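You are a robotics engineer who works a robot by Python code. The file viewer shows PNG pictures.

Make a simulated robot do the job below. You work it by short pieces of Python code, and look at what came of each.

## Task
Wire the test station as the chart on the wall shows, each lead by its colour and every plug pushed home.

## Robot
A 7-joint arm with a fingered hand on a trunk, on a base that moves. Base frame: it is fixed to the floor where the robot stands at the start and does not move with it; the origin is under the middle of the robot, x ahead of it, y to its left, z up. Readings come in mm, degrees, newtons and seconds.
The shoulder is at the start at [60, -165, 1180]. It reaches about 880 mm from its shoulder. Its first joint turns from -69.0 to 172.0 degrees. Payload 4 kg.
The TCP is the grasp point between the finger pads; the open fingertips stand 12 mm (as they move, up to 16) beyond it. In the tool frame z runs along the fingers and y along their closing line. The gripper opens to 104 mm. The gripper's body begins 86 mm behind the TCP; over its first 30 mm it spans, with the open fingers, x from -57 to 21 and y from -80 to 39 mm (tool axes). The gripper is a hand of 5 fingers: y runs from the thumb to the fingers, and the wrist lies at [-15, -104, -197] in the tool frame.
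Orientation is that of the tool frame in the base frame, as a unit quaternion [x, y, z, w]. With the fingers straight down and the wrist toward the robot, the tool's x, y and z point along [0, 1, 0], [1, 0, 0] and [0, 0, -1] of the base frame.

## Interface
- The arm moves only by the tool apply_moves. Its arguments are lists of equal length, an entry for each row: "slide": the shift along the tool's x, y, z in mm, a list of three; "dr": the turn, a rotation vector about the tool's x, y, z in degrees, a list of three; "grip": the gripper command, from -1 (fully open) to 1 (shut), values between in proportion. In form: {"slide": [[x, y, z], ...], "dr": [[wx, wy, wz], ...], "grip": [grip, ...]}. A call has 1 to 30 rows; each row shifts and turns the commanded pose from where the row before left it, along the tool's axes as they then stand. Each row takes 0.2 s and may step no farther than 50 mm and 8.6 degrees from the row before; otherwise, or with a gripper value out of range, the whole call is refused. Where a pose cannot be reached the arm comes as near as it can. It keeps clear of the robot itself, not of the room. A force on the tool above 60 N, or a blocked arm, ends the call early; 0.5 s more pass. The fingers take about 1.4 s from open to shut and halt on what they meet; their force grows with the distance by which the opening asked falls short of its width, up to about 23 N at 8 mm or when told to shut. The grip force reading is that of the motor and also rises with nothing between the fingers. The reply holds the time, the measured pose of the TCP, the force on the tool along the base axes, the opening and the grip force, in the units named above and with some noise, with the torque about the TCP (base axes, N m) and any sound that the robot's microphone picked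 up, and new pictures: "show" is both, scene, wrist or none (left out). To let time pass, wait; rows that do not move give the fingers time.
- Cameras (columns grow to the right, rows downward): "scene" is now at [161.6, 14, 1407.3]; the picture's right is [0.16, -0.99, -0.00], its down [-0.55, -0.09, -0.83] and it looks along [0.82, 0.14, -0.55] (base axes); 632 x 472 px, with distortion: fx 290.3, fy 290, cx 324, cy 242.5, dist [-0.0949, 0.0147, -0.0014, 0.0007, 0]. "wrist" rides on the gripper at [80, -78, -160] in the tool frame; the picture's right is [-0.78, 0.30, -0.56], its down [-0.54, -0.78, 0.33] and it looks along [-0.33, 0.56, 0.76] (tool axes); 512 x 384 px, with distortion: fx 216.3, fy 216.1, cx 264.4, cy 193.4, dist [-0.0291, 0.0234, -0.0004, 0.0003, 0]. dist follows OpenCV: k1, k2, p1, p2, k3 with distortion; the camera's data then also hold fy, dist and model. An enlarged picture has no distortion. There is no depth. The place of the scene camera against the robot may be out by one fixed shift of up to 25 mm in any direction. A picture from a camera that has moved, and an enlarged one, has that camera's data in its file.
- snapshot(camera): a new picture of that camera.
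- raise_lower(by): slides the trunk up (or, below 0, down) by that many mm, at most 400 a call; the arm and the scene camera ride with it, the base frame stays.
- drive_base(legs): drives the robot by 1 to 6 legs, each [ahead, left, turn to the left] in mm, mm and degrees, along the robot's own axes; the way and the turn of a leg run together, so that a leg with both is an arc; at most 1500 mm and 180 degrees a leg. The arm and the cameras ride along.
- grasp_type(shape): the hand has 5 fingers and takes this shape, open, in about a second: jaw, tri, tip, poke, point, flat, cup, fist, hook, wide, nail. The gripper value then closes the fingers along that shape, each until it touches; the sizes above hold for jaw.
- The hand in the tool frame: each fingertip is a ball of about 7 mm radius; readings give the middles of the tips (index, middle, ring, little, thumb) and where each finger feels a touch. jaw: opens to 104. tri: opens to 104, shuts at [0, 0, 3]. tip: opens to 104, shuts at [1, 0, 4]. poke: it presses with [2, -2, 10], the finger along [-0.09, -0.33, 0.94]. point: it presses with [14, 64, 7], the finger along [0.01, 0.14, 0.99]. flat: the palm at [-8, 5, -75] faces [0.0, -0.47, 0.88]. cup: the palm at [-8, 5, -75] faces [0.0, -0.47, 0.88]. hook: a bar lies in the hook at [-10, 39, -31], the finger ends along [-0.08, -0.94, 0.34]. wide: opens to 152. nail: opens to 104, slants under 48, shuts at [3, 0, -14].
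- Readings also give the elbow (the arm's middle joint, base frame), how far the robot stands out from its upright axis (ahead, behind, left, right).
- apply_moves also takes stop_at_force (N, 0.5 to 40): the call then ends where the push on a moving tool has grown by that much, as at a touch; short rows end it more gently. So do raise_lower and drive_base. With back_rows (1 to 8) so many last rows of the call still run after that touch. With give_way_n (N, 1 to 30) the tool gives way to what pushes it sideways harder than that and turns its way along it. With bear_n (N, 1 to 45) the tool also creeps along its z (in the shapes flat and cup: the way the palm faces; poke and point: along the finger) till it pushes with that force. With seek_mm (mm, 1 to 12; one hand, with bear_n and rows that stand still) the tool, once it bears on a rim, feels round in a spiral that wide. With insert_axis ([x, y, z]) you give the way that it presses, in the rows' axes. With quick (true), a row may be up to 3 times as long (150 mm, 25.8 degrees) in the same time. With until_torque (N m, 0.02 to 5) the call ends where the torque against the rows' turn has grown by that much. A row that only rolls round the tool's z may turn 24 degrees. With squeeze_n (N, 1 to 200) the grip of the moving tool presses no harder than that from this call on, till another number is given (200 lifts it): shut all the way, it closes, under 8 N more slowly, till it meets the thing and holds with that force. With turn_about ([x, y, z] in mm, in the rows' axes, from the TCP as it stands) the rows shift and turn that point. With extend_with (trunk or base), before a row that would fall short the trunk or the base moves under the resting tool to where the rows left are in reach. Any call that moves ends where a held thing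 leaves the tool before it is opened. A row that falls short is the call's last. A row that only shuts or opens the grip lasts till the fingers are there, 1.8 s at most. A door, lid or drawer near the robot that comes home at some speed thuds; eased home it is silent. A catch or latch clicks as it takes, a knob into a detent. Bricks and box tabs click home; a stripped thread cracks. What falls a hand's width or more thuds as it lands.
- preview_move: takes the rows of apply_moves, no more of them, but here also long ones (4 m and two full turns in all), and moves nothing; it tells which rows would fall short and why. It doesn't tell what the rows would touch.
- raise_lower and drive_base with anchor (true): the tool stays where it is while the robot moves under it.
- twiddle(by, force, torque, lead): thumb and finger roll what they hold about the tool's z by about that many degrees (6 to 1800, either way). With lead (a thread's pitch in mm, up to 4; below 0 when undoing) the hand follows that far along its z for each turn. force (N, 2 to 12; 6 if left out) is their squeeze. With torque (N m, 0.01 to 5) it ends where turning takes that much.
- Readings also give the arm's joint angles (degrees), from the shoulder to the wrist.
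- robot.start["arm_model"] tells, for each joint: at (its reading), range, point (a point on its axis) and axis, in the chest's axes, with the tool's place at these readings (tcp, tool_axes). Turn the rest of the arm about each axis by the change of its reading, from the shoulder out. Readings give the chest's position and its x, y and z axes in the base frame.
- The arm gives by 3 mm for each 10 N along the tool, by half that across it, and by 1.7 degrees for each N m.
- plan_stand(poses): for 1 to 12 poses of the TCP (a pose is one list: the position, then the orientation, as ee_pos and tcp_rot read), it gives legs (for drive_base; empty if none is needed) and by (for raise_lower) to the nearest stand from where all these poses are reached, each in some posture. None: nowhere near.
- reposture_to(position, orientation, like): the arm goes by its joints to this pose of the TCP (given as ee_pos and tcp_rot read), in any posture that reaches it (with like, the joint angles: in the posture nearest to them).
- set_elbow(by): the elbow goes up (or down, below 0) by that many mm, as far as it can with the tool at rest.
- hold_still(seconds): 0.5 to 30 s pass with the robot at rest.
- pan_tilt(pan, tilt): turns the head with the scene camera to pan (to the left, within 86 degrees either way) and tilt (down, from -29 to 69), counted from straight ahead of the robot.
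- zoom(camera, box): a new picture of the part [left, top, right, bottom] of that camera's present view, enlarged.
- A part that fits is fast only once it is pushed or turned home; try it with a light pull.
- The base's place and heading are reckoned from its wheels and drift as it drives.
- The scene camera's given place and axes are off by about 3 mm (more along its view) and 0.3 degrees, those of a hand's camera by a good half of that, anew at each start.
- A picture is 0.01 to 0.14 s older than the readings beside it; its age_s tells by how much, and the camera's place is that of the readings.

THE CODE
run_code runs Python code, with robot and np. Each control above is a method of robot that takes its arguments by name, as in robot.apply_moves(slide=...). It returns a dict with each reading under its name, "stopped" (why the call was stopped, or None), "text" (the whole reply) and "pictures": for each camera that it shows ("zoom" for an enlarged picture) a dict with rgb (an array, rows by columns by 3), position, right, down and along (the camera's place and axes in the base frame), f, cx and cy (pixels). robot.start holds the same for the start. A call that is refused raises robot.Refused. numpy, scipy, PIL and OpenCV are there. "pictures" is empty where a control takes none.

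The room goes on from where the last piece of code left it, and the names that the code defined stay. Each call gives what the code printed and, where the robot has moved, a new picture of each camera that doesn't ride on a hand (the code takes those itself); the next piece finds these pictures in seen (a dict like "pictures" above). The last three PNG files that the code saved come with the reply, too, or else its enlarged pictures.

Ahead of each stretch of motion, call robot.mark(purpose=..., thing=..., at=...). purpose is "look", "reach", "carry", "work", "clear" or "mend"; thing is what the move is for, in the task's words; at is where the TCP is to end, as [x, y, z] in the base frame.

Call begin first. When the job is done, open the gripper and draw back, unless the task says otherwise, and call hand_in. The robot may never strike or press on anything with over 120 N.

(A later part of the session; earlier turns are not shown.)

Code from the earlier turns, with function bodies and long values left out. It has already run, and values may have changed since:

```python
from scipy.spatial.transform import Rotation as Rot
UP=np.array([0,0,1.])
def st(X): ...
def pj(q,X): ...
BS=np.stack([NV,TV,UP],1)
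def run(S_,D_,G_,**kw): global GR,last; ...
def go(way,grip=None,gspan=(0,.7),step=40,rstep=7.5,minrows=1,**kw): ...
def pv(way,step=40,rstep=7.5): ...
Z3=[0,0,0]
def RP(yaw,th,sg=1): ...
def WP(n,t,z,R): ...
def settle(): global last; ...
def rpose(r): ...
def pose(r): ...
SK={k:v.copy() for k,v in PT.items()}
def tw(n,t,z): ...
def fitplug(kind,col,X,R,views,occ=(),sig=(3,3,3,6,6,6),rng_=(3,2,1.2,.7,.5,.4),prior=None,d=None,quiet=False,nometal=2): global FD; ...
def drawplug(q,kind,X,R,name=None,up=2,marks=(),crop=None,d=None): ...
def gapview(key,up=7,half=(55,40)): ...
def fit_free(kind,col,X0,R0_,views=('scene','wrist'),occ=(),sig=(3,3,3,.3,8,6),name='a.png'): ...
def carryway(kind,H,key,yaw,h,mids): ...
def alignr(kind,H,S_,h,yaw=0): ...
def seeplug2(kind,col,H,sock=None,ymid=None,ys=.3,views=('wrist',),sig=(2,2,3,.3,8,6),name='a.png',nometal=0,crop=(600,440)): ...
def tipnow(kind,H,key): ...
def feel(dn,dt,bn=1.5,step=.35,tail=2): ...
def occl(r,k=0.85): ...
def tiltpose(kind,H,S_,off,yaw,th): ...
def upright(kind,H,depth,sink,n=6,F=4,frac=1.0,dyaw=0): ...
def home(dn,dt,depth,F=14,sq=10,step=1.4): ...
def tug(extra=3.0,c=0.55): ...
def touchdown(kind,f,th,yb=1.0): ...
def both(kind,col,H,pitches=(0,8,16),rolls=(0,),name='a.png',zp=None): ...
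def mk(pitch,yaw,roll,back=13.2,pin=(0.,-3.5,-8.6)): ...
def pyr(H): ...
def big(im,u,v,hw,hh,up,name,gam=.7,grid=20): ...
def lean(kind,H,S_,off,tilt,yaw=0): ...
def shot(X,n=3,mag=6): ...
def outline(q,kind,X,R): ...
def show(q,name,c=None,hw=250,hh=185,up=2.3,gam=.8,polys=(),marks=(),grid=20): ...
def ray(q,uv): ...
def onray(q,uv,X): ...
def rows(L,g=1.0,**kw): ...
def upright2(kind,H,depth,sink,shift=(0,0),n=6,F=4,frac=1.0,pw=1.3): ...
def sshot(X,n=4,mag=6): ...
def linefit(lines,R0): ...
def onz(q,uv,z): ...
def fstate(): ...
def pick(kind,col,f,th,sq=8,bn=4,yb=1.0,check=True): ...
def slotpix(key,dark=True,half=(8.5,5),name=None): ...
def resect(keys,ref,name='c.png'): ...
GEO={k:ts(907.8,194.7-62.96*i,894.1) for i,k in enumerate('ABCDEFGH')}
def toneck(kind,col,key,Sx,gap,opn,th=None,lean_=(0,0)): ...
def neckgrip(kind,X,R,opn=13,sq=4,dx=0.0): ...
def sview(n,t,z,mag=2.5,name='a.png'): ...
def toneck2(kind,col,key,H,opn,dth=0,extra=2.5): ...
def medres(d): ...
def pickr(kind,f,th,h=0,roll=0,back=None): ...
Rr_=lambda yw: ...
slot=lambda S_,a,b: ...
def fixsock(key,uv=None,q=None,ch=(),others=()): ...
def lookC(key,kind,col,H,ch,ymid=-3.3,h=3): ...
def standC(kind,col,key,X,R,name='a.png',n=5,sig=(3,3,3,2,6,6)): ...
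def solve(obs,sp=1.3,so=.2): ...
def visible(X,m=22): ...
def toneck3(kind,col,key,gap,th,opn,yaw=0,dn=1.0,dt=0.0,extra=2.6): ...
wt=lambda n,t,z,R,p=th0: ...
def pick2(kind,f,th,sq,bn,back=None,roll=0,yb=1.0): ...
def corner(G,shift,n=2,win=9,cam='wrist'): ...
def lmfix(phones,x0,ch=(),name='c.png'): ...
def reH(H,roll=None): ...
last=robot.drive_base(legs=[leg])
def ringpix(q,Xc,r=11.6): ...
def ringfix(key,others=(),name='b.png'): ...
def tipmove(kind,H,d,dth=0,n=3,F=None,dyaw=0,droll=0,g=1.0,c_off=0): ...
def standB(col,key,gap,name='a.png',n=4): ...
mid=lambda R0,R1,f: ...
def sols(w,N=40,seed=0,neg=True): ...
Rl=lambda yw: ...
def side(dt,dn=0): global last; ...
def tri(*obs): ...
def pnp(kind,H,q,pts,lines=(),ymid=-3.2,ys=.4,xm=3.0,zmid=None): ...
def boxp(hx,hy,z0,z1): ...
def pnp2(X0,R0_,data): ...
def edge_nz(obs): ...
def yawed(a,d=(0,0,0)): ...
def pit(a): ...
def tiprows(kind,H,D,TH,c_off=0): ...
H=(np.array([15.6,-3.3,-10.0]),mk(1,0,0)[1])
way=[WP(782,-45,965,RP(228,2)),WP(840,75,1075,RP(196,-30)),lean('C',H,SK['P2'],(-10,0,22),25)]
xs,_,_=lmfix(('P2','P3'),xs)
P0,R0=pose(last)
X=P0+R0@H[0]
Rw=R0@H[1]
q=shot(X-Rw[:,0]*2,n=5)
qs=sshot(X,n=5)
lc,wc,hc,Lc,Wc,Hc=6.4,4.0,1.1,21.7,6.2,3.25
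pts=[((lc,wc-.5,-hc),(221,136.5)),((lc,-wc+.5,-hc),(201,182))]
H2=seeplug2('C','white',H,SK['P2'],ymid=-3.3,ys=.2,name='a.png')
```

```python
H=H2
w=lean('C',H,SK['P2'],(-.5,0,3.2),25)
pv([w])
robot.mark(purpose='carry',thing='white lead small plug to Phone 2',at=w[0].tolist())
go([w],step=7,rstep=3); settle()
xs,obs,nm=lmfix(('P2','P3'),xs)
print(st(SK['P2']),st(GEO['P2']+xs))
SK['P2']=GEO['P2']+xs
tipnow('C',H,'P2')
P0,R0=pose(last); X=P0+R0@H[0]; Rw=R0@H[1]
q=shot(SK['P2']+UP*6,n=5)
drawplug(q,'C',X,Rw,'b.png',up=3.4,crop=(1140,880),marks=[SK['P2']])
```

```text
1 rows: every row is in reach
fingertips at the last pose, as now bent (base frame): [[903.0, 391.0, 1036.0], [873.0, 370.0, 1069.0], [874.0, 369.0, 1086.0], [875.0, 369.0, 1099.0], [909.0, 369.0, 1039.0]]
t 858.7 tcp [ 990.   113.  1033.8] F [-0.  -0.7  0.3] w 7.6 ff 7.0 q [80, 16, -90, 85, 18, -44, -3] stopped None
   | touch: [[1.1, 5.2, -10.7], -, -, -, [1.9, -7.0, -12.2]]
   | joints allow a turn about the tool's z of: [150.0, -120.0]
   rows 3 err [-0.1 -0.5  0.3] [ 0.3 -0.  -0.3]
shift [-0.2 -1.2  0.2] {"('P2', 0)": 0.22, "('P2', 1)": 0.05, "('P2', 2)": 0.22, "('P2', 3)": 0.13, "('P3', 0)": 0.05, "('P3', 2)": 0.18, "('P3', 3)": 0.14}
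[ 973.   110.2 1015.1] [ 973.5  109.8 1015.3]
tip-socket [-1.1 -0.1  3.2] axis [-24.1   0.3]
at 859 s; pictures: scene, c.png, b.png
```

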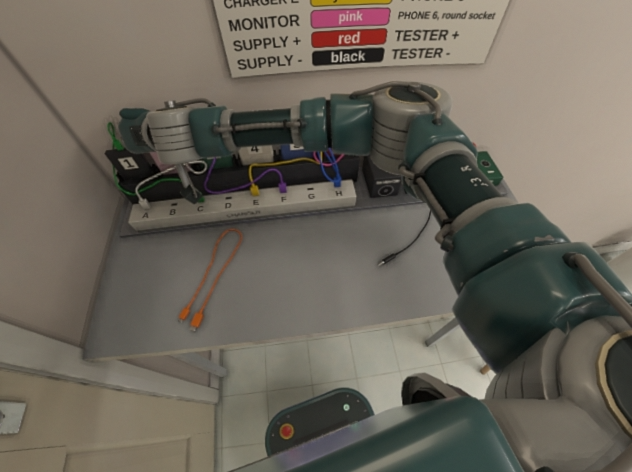

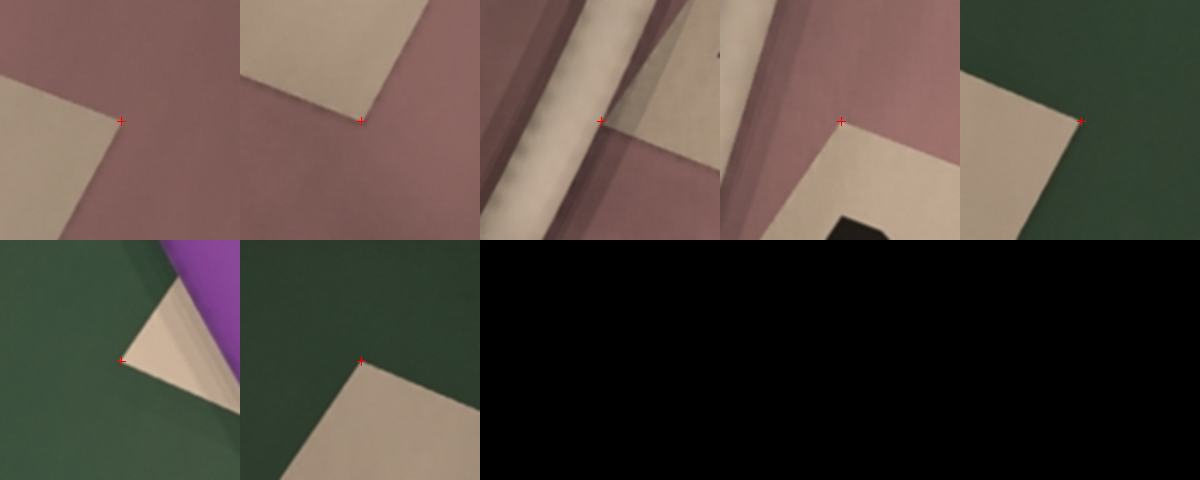

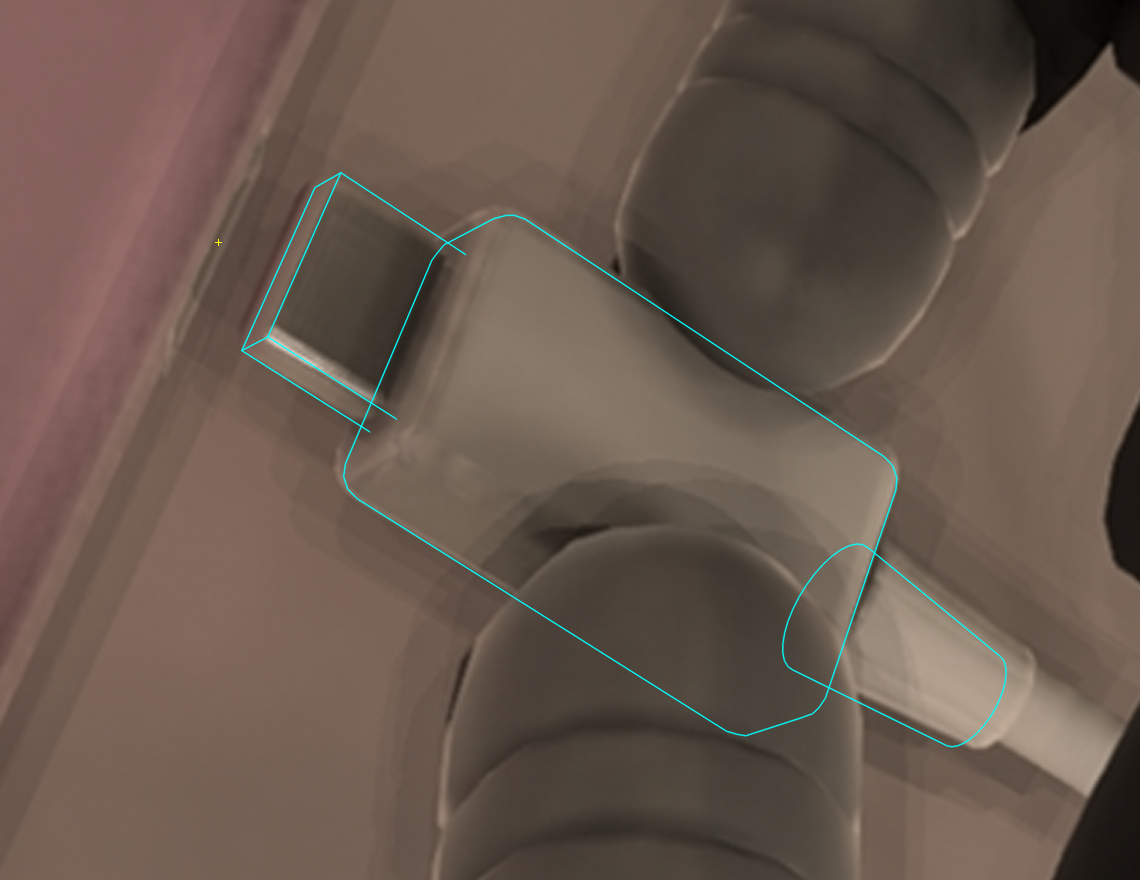

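```python
robot.mark(purpose='work',thing='white lead small plug into Phone 2',at=(pose(last)[0]-UP*4).tolist())
tipmove('C',H,[(.4,.0,-1.2),(.5,0,-2.2),(.5,0,-3.0),(.5,0,-3.6),(.5,0,-4.1)],F=2); settle(); fstate()
xs,obs,nm=lmfix(('P2','P3'),xs); SK['P2']=GEO['P2']+xs
tipnow('C',H,'P2')
P0,R0=pose(last); X=P0+R0@H[0]; Rw=R0@H[1]
q=shot(SK['P2']+UP*6,n=5)
drawplug(q,'C',X,Rw,'b.png',up=3.4,crop=(1140,880),marks=[SK['P2']])
show(q,'a.png',c=pj(q,SK['P2']+UP*2),hw=90,hh=70,up=6,grid=20)
```

```text
t 861.1 tcp [ 990.6  113.1 1030.6] F [ 0.1 -0.2  0.1] w 7.6 ff 6.4 q [80, 16, -90, 85, 18, -44, -3] stopped stopped in row 5: the force on the tool changed by as much as was asked; the commanded pose now lies on the row's line, as far along as the tool got
   | touch: [[1.6, 5.0, -11.2], -, -, -, [1.6, -7.5, -11.6]]
   | joints allow a turn about the tool's z of: [150.0, -120.0]
   | stopped in row 5: the force on the tool changed by as much as was asked; the commanded pose now lies on the row's line, as far along as the tool got
['mean force: [-0.49, 0.02, -0.05]'] touch [[2.1, 5.3, -10.7], [2.1, -6.9, -11.4]] tips [4.0, 10.2, -13.0] [3.1, -13.0, -14.7] w 7.6 ff 7.1
shift [ 0.  -1.2  0.3] {"('P2', 0)": 0.16, "('P2', 1)": 0.04, "('P2', 2)": 0.79, "('P2', 3)": 0.14, "('P3', 0)": 0.01, "('P3', 2)": 0.22, "('P3', 3)": 0.17}
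tip-socket [-0.8  0.1  0.1] axis [-24.1   0.3]
at 862 s; pictures: scene, c.png, b.png, a.png
```

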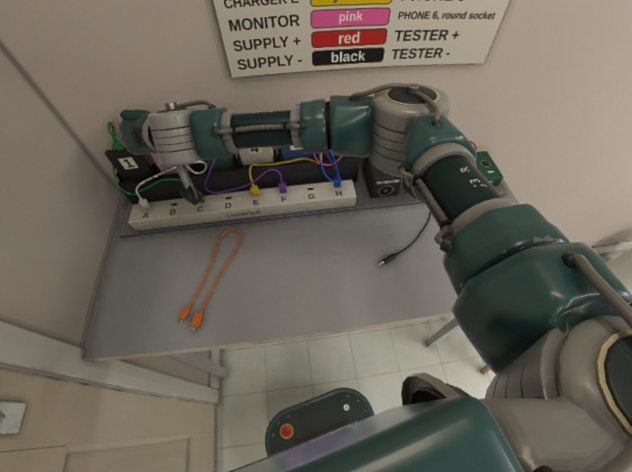

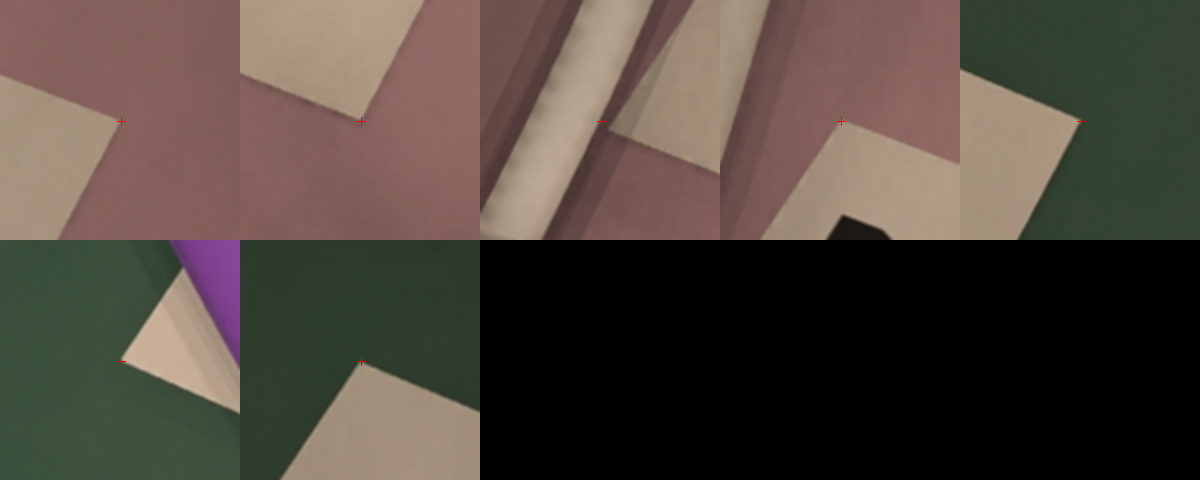

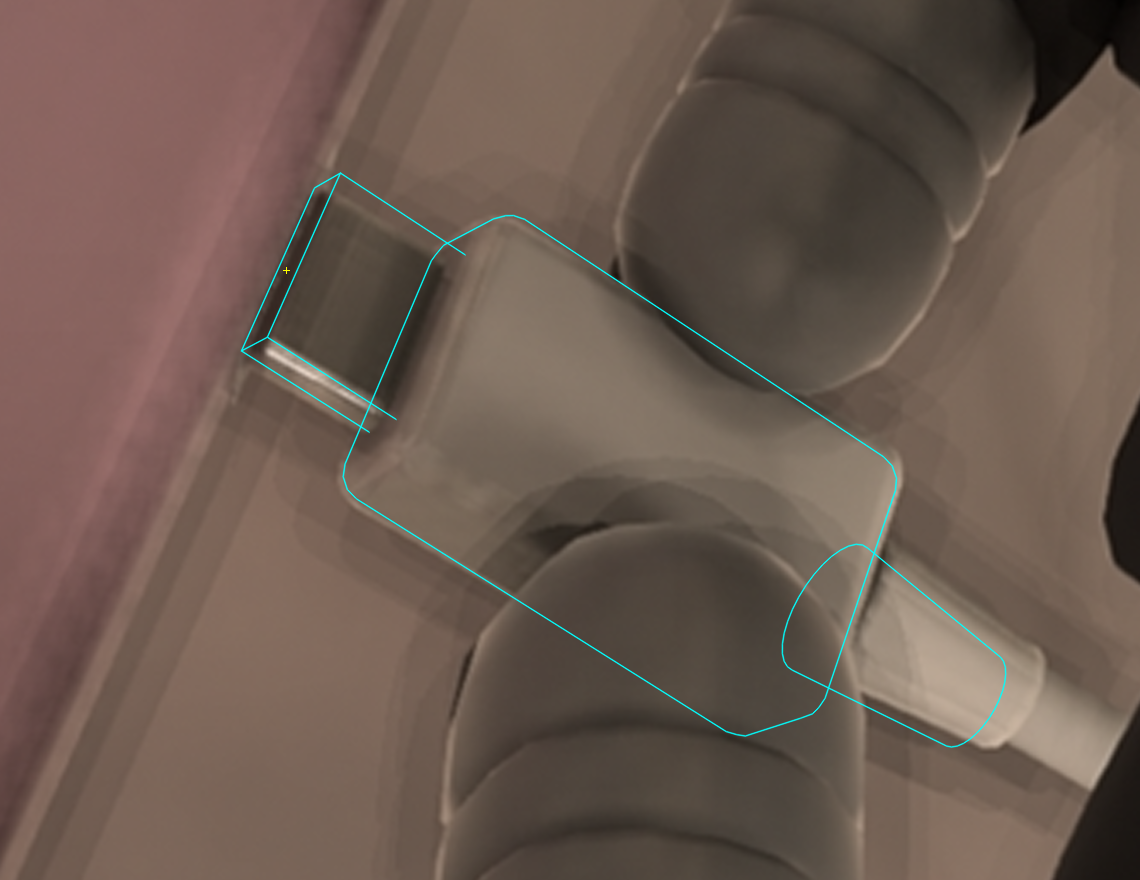

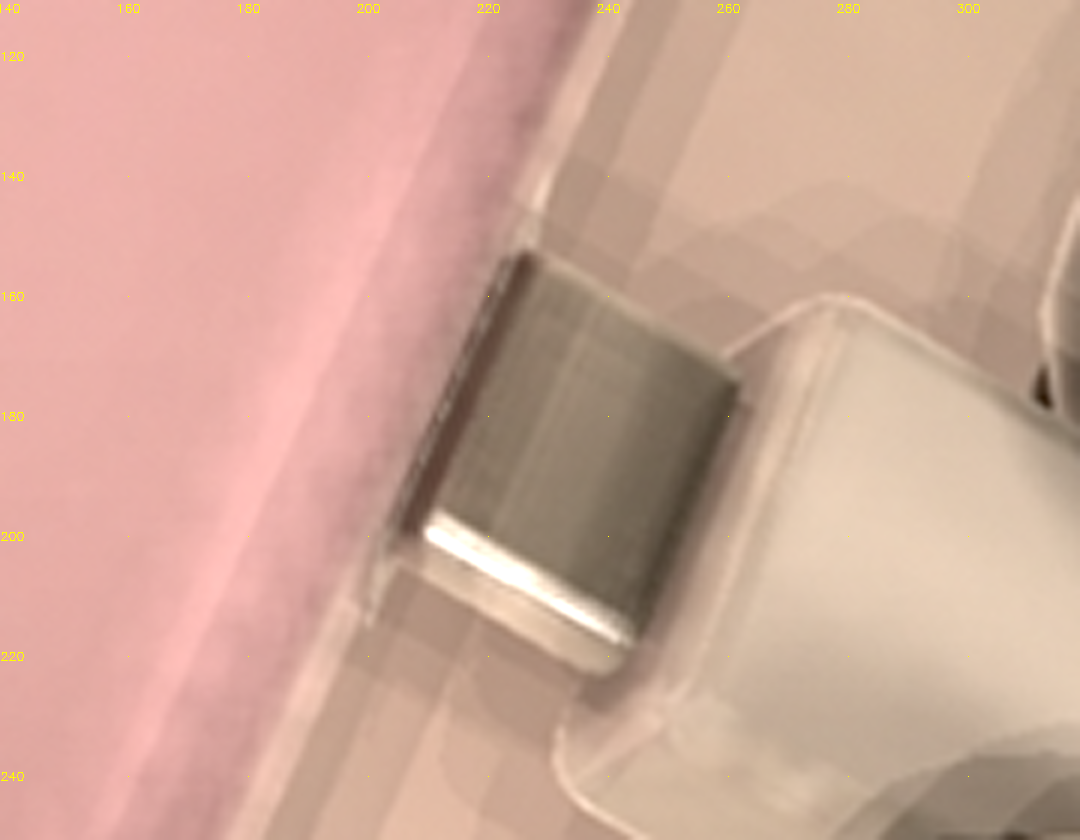

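```python
H3=seeplug2('C','white',H,SK['P2'],ymid=-3.3,ys=.2,name='b.png')
print(H3[0],pyr(H3), H[0],pyr(H))
```

```text
fit d [-0.3  0.4  1.7  0.1 -6.8  2. ] n 109 med 0.84 px
in tool [14.8 -2.3 -7.5] at pinch [ 2.1 -3.3 -9.4] axis [56.6  4.2  8.2] tip in tool [21.2 -1.9 -6.6] | tip [ 975.4  110.5 1014.7] axis n,t deg [-17.8   2.3] ('tip-socket', array([ 1.6,  0.7, -0.7]))
[14.8 -2.3 -7.5] [8.3 4.2 0.6] [15.2 -2.8 -9.2] [1.5 2.2 0.1]
at 862 s; pictures: b.png
```

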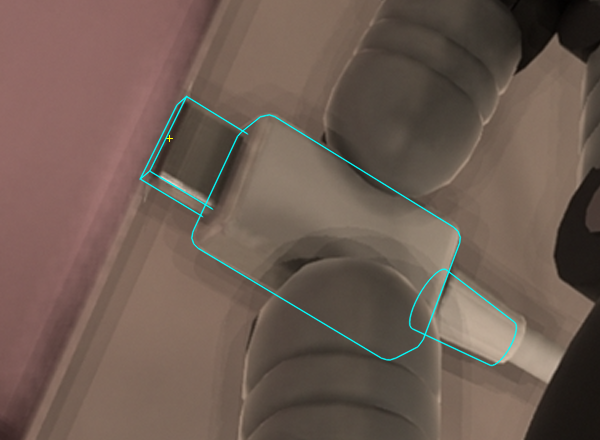

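```python
p=pyr(H); R_=Rot.from_euler('YZX',[-4.7,2.2,0.1],degrees=True).as_matrix()
pin=H[0]+H[1][:,0]*(1.8-H[0][0])/H[1][0,0]
H=(pin+R_[:,0]*(13.1),R_); print(H[0],H[0]+R_[:,0]*6.4); tipnow('C',H,'P2')
tipmove('C',H,[(0,0,-.4),(0,0,-.7),(0,0,-1.0),(0,0,-1.3)],dth=-13,F=3.0); settle(); fstate()
xs,obs,nm=lmfix(('P2','P3'),xs); SK['P2']=GEO['P2']+xs
tipnow('C',H,'P2')
P0,R0=pose(last); X=P0+R0@H[0]; Rw=R0@H[1]
q=shot(SK['P2']+UP*6,n=5)
drawplug(q,'C',X,Rw,'b.png',up=3.4,crop=(1140,880),marks=[SK['P2']])
show(q,'a.png',c=pj(q,SK['P2']+UP*2),hw=90,hh=70,up=6,grid=20)
```

```text
[14.8 -2.8 -8.5] [21.2 -2.5 -8. ]
tip-socket [ 0.4  0.1 -0.1] axis [-21.2   0.3]
t 862.8 tcp [ 985.6  114.  1031.7] F [-0.7  0.9  0.7] w 7.2 ff 6.1 q [74, 16, -89, 88, -3, -47, 1] stopped None
   | touch: [[1.6, 4.4, -11.5], -, -, -, [1.3, -6.6, -11.9]]
   | joints allow a turn about the tool's z of: [140.0, -130.0]
['mean force: [0.34, 0.77, 1.6]'] touch [[1.1, 4.7, -10.9], [0.6, -7.2, -12.0]] tips [3.3, 9.9, -12.9] [2.1, -13.8, -15.2] w 7.2 ff 6.0
shift [-0.4 -0.4 -1.3] {"('P2', 0)": 0.08, "('P2', 1)": 0.12, "('P2', 2)": 3.34, "('P2', 3)": 1.81, "('P3', 0)": 0.21, "('P3', 2)": 0.13, "('P3', 3)": 0.07}
tip-socket [-0.6 -0.  -0.8] axis [-9.  -0.2]
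at 863 s; pictures: scene, c.png, b.png, a.png
```

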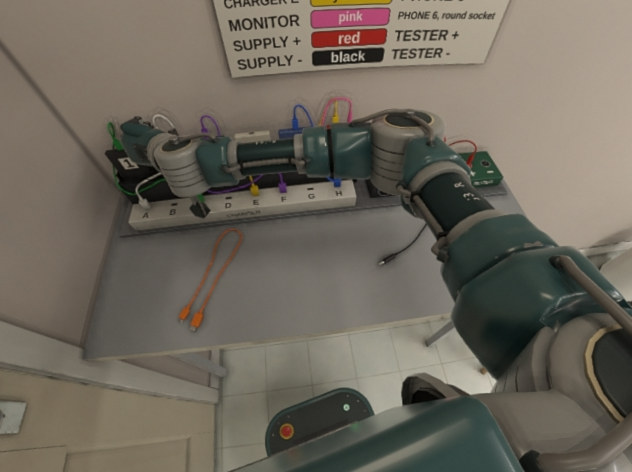

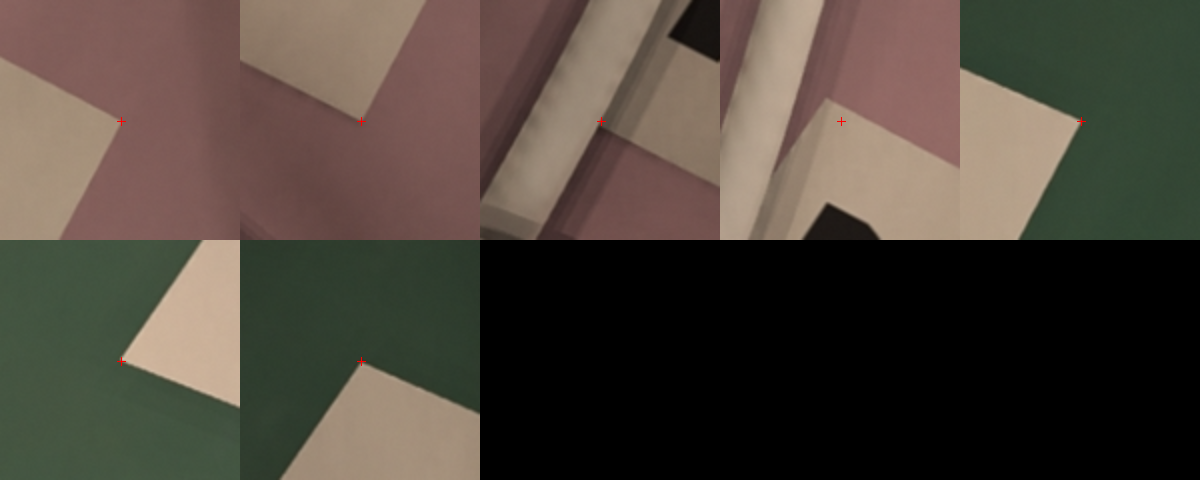

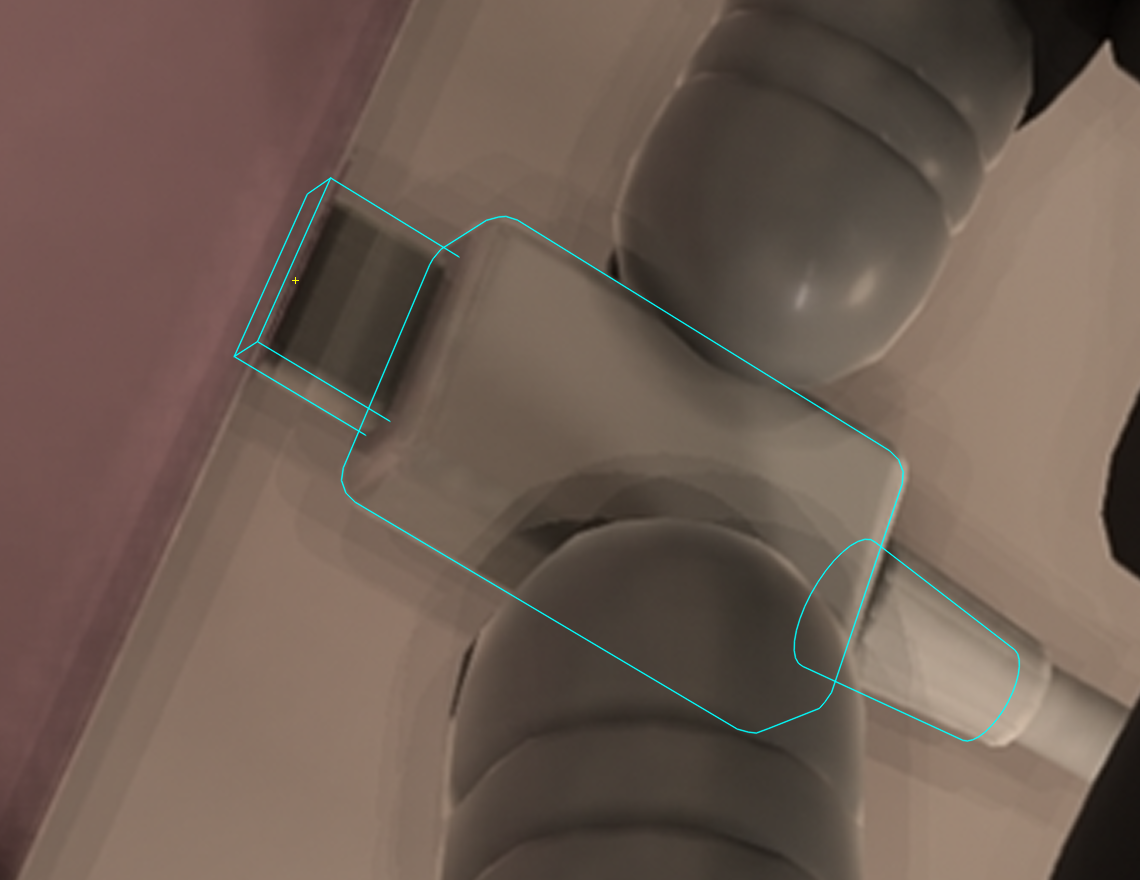

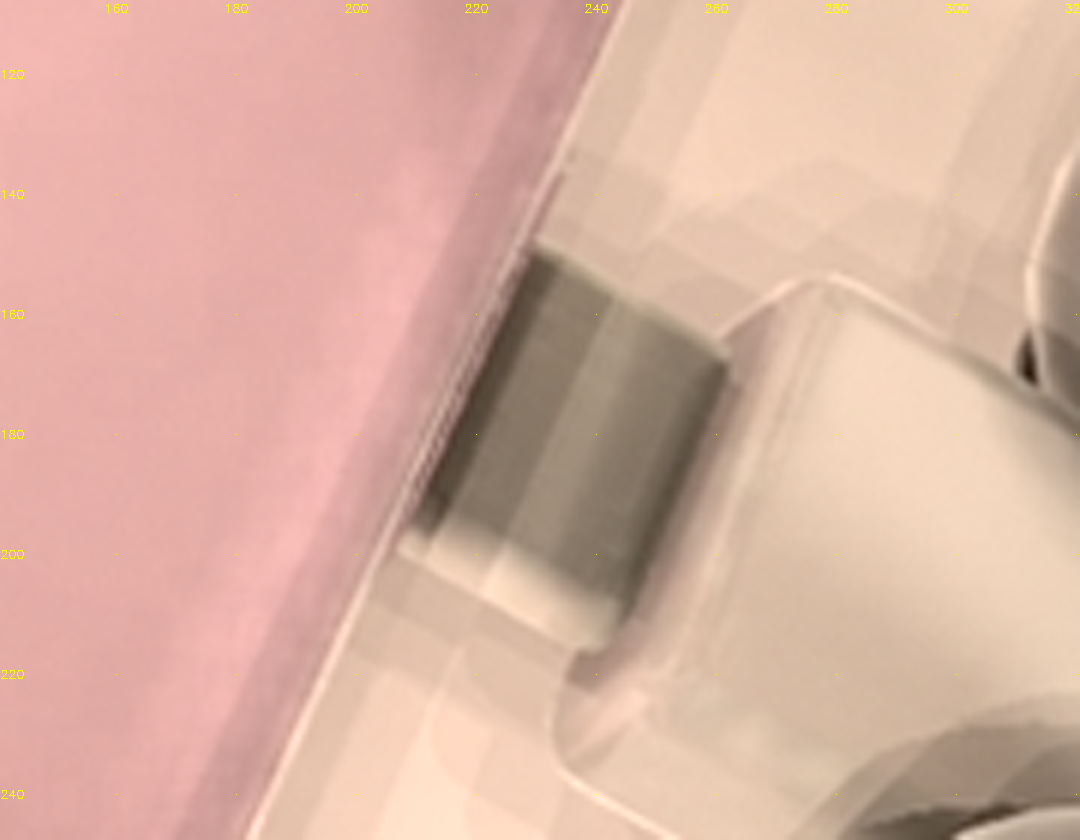

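```python
R_=Rot.from_euler('YZX',[-6.7,2.2,0.1],degrees=True).as_matrix()
pin=H[0]+H[1][:,0]*(1.8-H[0][0])/H[1][0,0]
H=(pin+R_[:,0]*(12.7),R_); tipnow('C',H,'P2')
S_,D_=tiprows('C',H,[(0,0,0)]*4,[-2.2,-4.4,-6.4,-7.5])
Rr=rpose(last)[1]
run(S_+[Z3]*2,D_+[Z3]*2,[1]*6,bear_n=2.0,insert_axis=(H[1][:,0]).tolist()); settle(); fstate()
xs,obs,nm=lmfix(('P2','P3'),xs); SK['P2']=GEO['P2']+xs
tipnow('C',H,'P2')
P0,R0=pose(last); X=P0+R0@H[0]; Rw=R0@H[1]
q=shot(SK['P2']+UP*6,n=5)
drawplug(q,'C',X,Rw,'b.png',up=3.4,crop=(1140,880),marks=[SK['P2']])
show(q,'a.png',c=pj(q,SK['P2']+UP*2),hw=90,hh=70,up=6,grid=20)
```

```text
tip-socket [ 0.1 -0.  -0.5] axis [-7.  -0.2]
t 864.6 tcp [ 983.6  113.  1035.7] F [-0.1  1.2  0.8] w 7.2 ff 6.9 q [71, 16, -89, 88, -15, -48, 3] stopped None
   | mean force: [-0.32, 0.0, 0.94]
   | touch: [[2.1, 5.4, -10.7], -, -, -, [1.2, -7.2, -11.2]]
   | joints allow a turn about the tool's z of: [130.0, -130.0]
['mean force: [-0.07, 0.58, 1.42]'] touch [[1.7, 5.1, -11.5], [1.0, -6.9, -10.9]] tips [3.3, 9.9, -12.9] [2.2, -13.5, -15.3] w 7.2 ff 6.5
shift [-0.4 -0.3 -1.3] {"('P2', 0)": 2.62, "('P2', 1)": 2.43, "('P2', 2)": 0.01, "('P2', 3)": 0.97, "('P3', 0)": 2.64, "('P3', 2)": 0.67, "('P3', 3)": 0.01}
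tip-socket [ 1.1 -0.8  2. ] axis [ 0.4 -0.2]
at 865 s; pictures: scene, c.png, b.png, a.png
```

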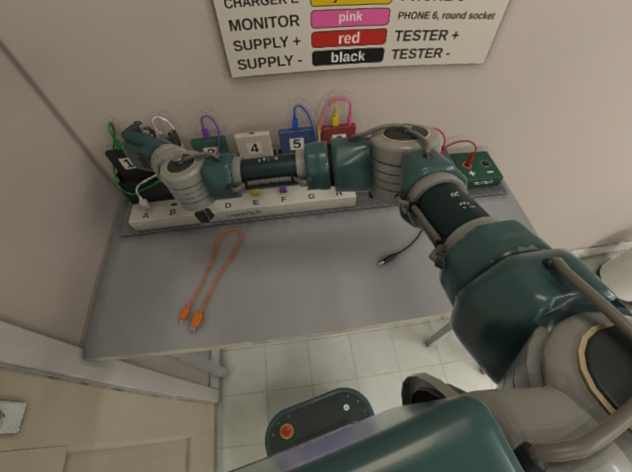

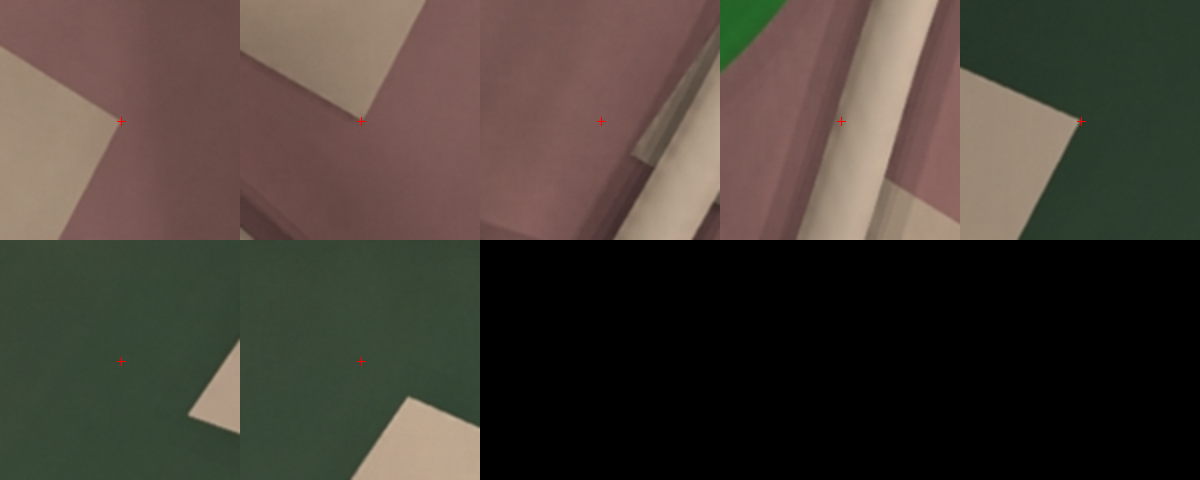

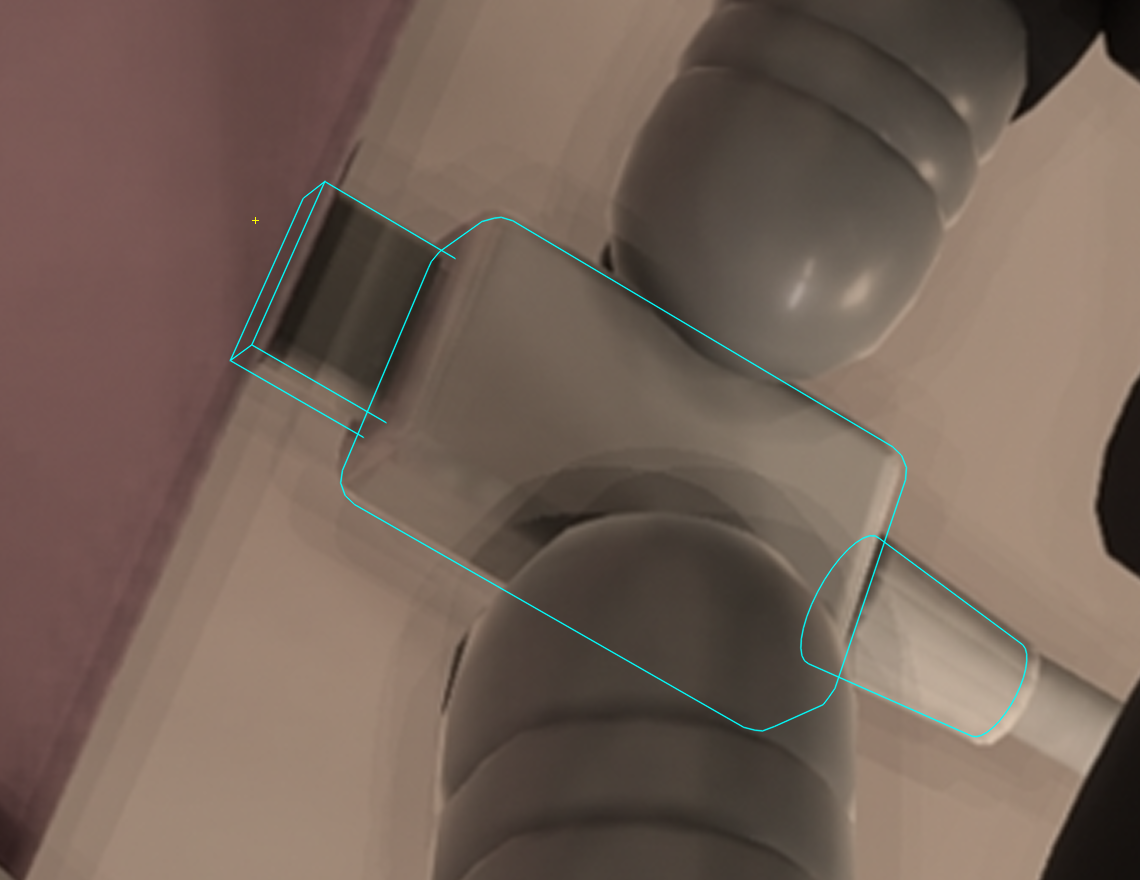

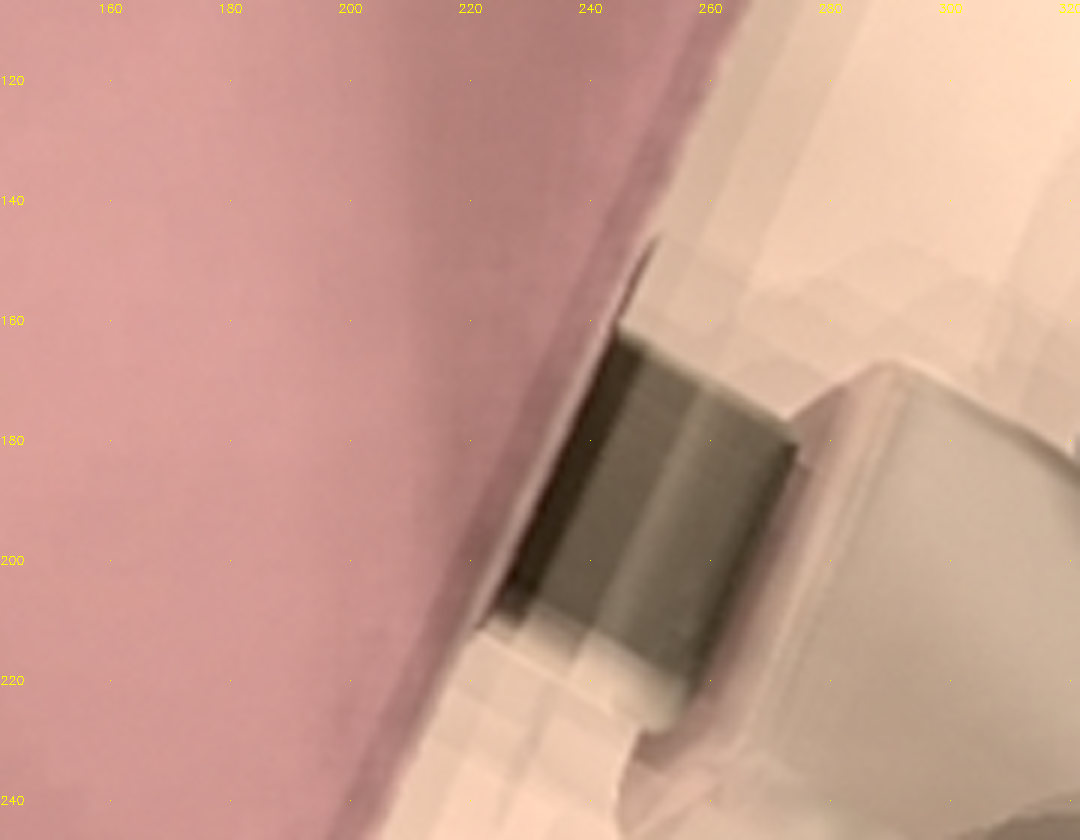

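```python
for i in range(2):
    xs2,obs,nm=lmfix(('P2','P3'),xs+BS@np.array([0.3,-.8,2.4]) if i==0 else xs2); 
xs=xs2; SK['P2']=GEO['P2']+xs; tipnow('C',H,'P2')
qs=sshot(SK['P2']+UP*8,n=5); P0,R0=pose(last); X=P0+R0@H[0]; Rw=R0@H[1]
drawplug(qs,'C',X,Rw,'b.png',up=3.5,crop=(1000,800),marks=[SK['P2']])
```

```text
shift [ 0.5 -0.9  1.2] {"('P2', 0)": 0.06, "('P2', 1)": 0.14, "('P2', 2)": 1.61, "('P2', 3)": 1.02, "('P3', 0)": 0.18, "('P3', 2)": 0.08, "('P3', 3)": 0.06}
shift [ 0.5 -0.9  1.2] {"('P2', 0)": 0.08, "('P2', 1)": 0.21, "('P2', 2)": 1.57, "('P2', 3)": 1.01, "('P3', 0)": 0.15, "('P3', 2)": 0.08, "('P3', 3)": 0.06}
tip-socket [ 0.3 -0.3 -0.6] axis [ 0.4 -0.2]
at 865 s; pictures: c.png, b.png
```

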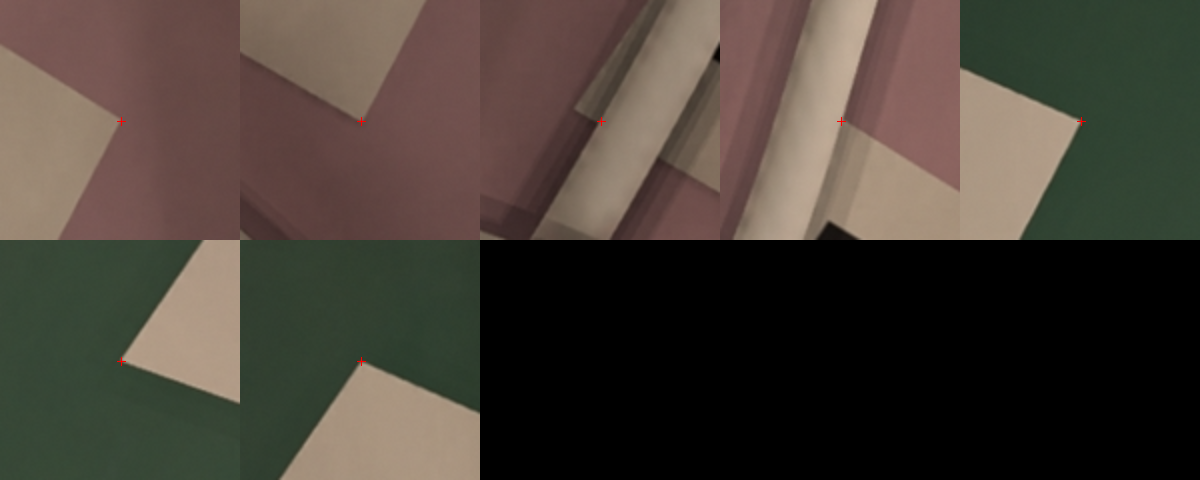

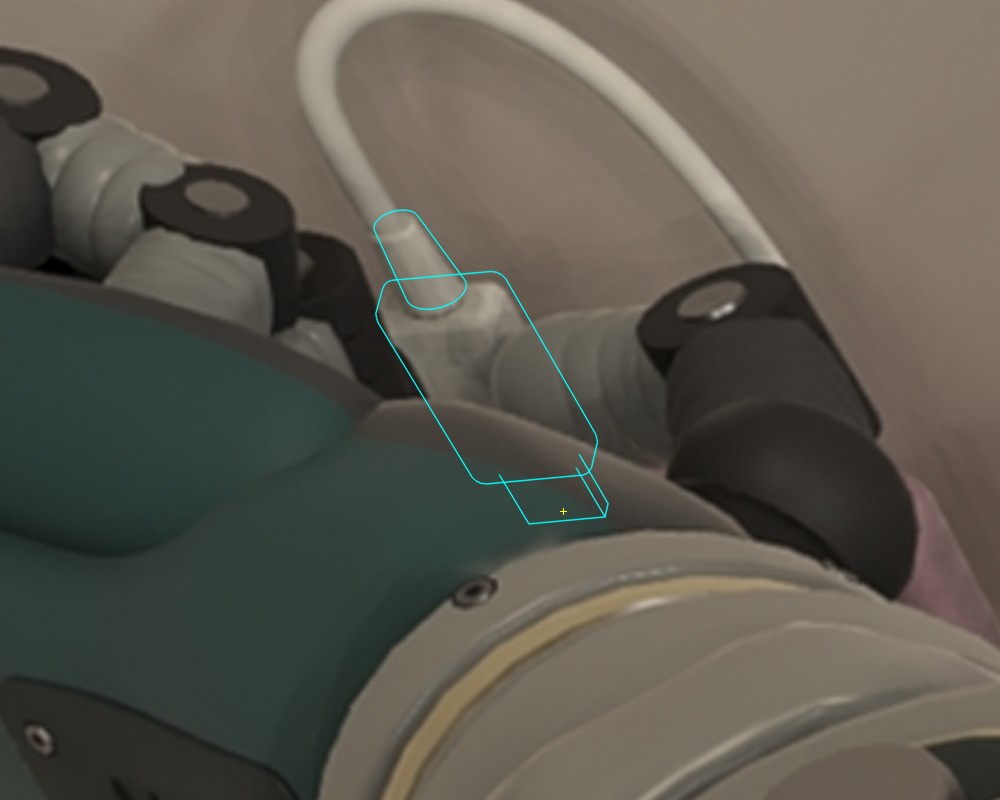

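```python
def look(key,phones,kind='C'):
    global xs,q,X,Rw
    xs,obs,nm=lmfix(phones,xs); xs,obs,nm=lmfix(phones,xs); SK[key]=GEO[key]+xs
    tipnow(kind,H,key)
    P0,R0=pose(last); X=P0+R0@H[0]; Rw=R0@H[1]
    q=shot(SK[key]+UP*6,n=5)
    drawplug(q,kind,X,Rw,'b.png',up=3.4,crop=(1140,880),marks=[SK[key]])
    show(q,'a.png',c=pj(q,SK[key]+UP*2),hw=90,hh=70,up=6,grid=20)
tipmove('C',H,[(-.1,.1,-.5),(-.2,.2,-1.0),(-.2,.2,-1.5),(-.2,.2,-2.0),(-.2,.2,-2.5)],F=2.6); settle(); fstate()
look('P2',('P2','P3'))
```

```text
t 866.4 tcp [ 983.2  113.6 1032.2] F [ 0.5 -0.4  2.9] w 7.2 ff 6.6 q [70, 16, -89, 88, -15, -47, 3] stopped None
   | touch: [[0.7, 5.4, -10.3], -, -, -, [0.1, -7.1, -10.9]]
   | joints allow a turn about the tool's z of: [130.0, -130.0]
['mean force: [-0.56, 0.61, 3.68]'] touch [[1.0, 4.6, -9.9], [0.1, -7.3, -11.3]] tips [3.3, 9.9, -12.9] [2.2, -13.5, -15.3] w 7.2 ff 6.4
shift [ 0.1 -1.   0.6] {"('P2', 0)": 0.88, "('P2', 1)": 1.0, "('P2', 2)": 1.03, "('P2', 3)": 0.5, "('P3', 0)": 0.66, "('P3', 2)": 0.33, "('P3', 3)": 0.94}
shift [-0.4 -1.  -0.3] {"('P2', 0)": 0.06, "('P2', 1)": 0.07, "('P2', 2)": 1.88, "('P2', 3)": 1.35, "('P3', 0)": 0.18, "('P3', 2)": 0.1, "('P3', 3)": 0.1}
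tip-socket [ 0.5  0.1 -2.3] axis [ 0.3 -0. ]
at 867 s; pictures: scene, c.png, b.png, a.png
```

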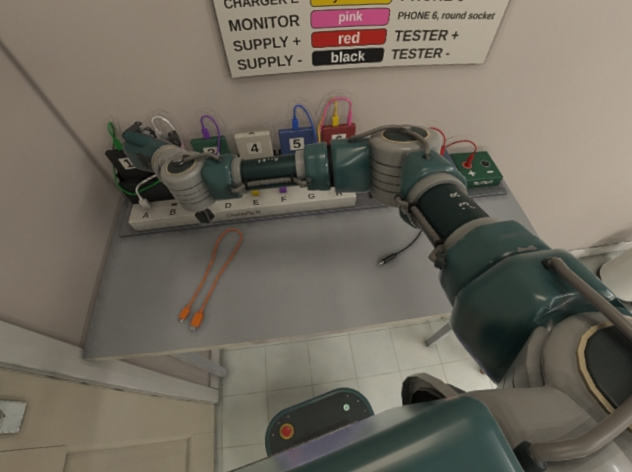

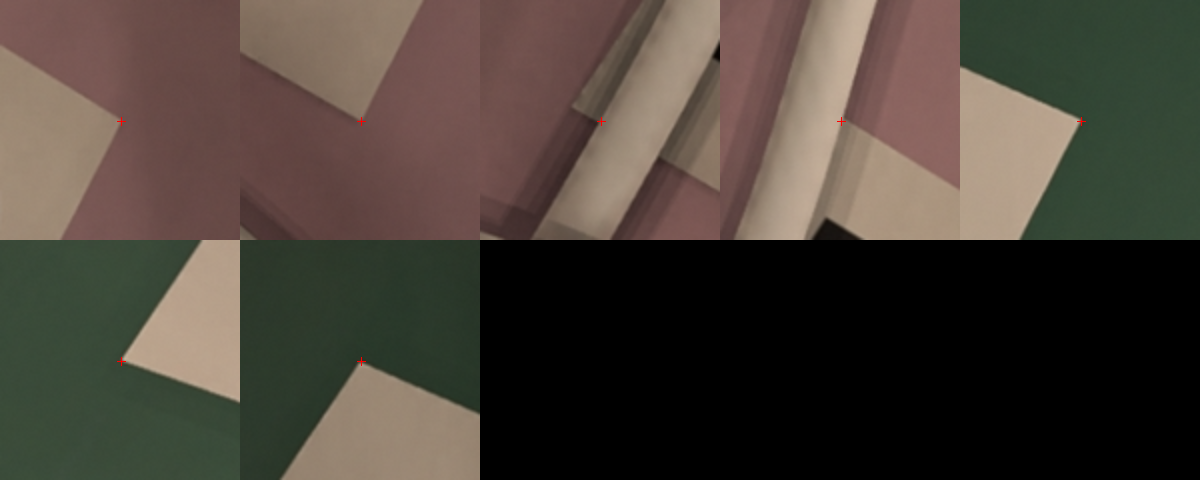

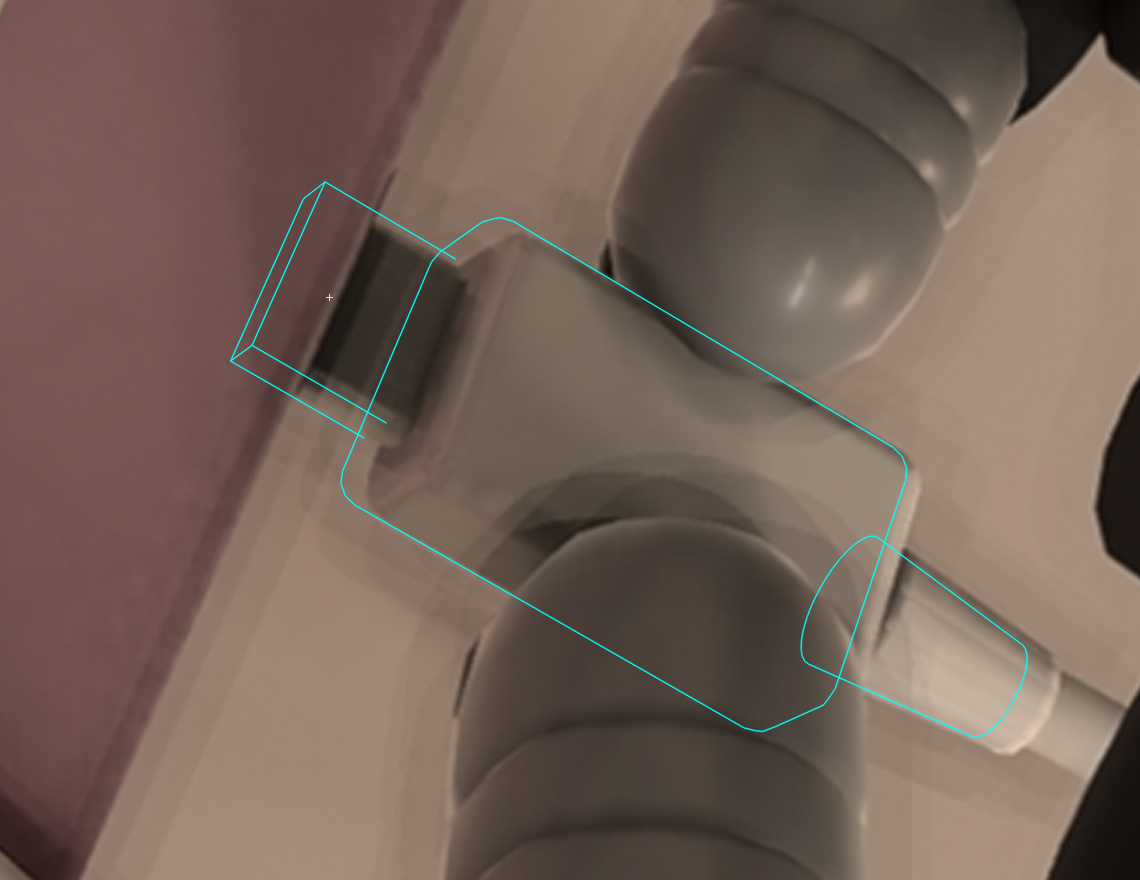

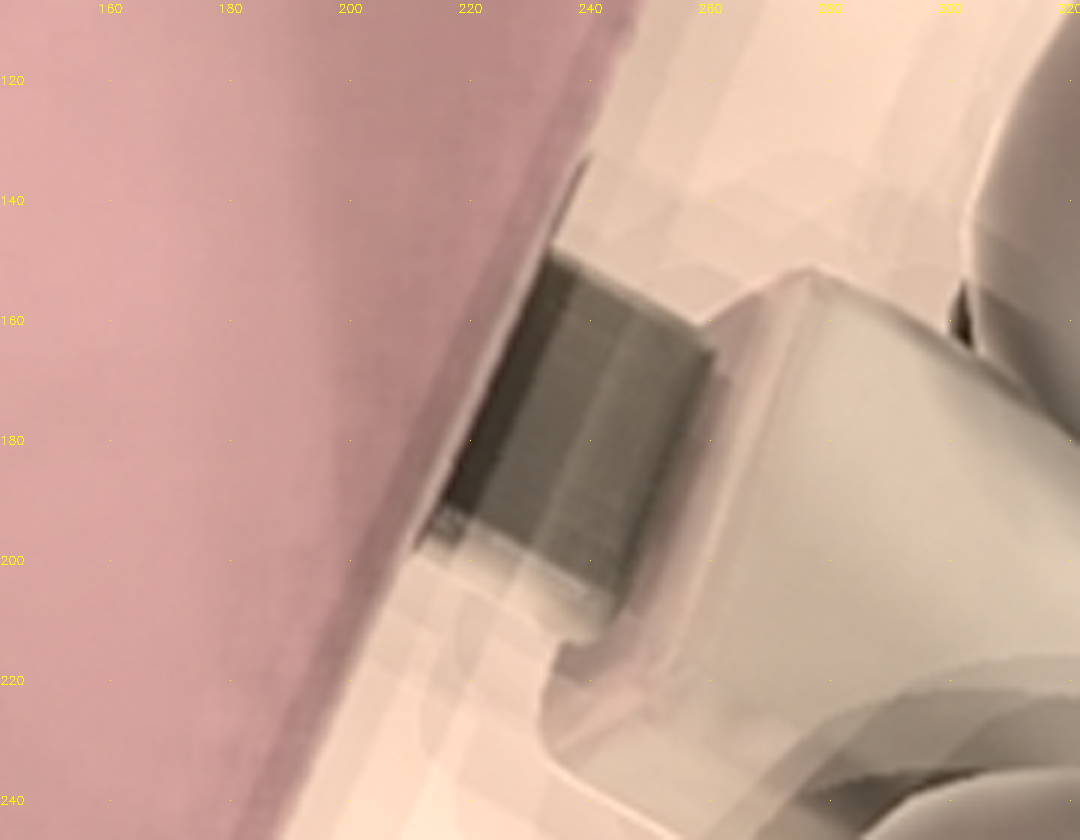

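```python
rows([(0,0,0),(-.1,0,-.6),(-.1,0,-.6),(0,0,-.6),(0,0,-.6)],stop_at_force=2.5,squeeze_n=8.5); settle(); fstate()
look('P2',('P2','P3'))
```

```text
t 868.2 tcp [ 984.   113.1 1031.8] F [0.3 0.5 4.6] w 7.4 ff 9.1 q [70, 16, -89, 87, -15, -47, 3] stopped None
   | touch: [[1.1, 5.4, -8.3], -, -, -, [0.2, -7.6, -9.1]]
   | joints allow a turn about the tool's z of: [130.0, -130.0]
['mean force: [-0.6, -0.14, 4.31]'] touch [[0.0, 5.8, -8.1], [0.1, -7.8, -9.5]] tips [3.3, 9.9, -12.9] [2.2, -13.5, -15.3] w 7.4 ff 7.9
shift [ 0.  -1.4  1.5] {"('P2', 0)": 0.05, "('P2', 1)": 0.12, "('P2', 2)": 1.73, "('P2', 3)": 1.94, "('P3', 0)": 0.16, "('P3', 2)": 0.08, "('P3', 3)": 0.07}
shift [ 0.  -1.5  1.6] {"('P2', 0)": 0.05, "('P2', 1)": 0.1, "('P2', 2)": 2.31, "('P2', 3)": 1.9, "('P3', 0)": 0.16, "('P3', 2)": 0.07, "('P3', 3)": 0.07}
tip-socket [ 0.7  0.1 -4.6] axis [ 0.4 -0. ]
at 869 s; pictures: scene, c.png, b.png, a.png
```

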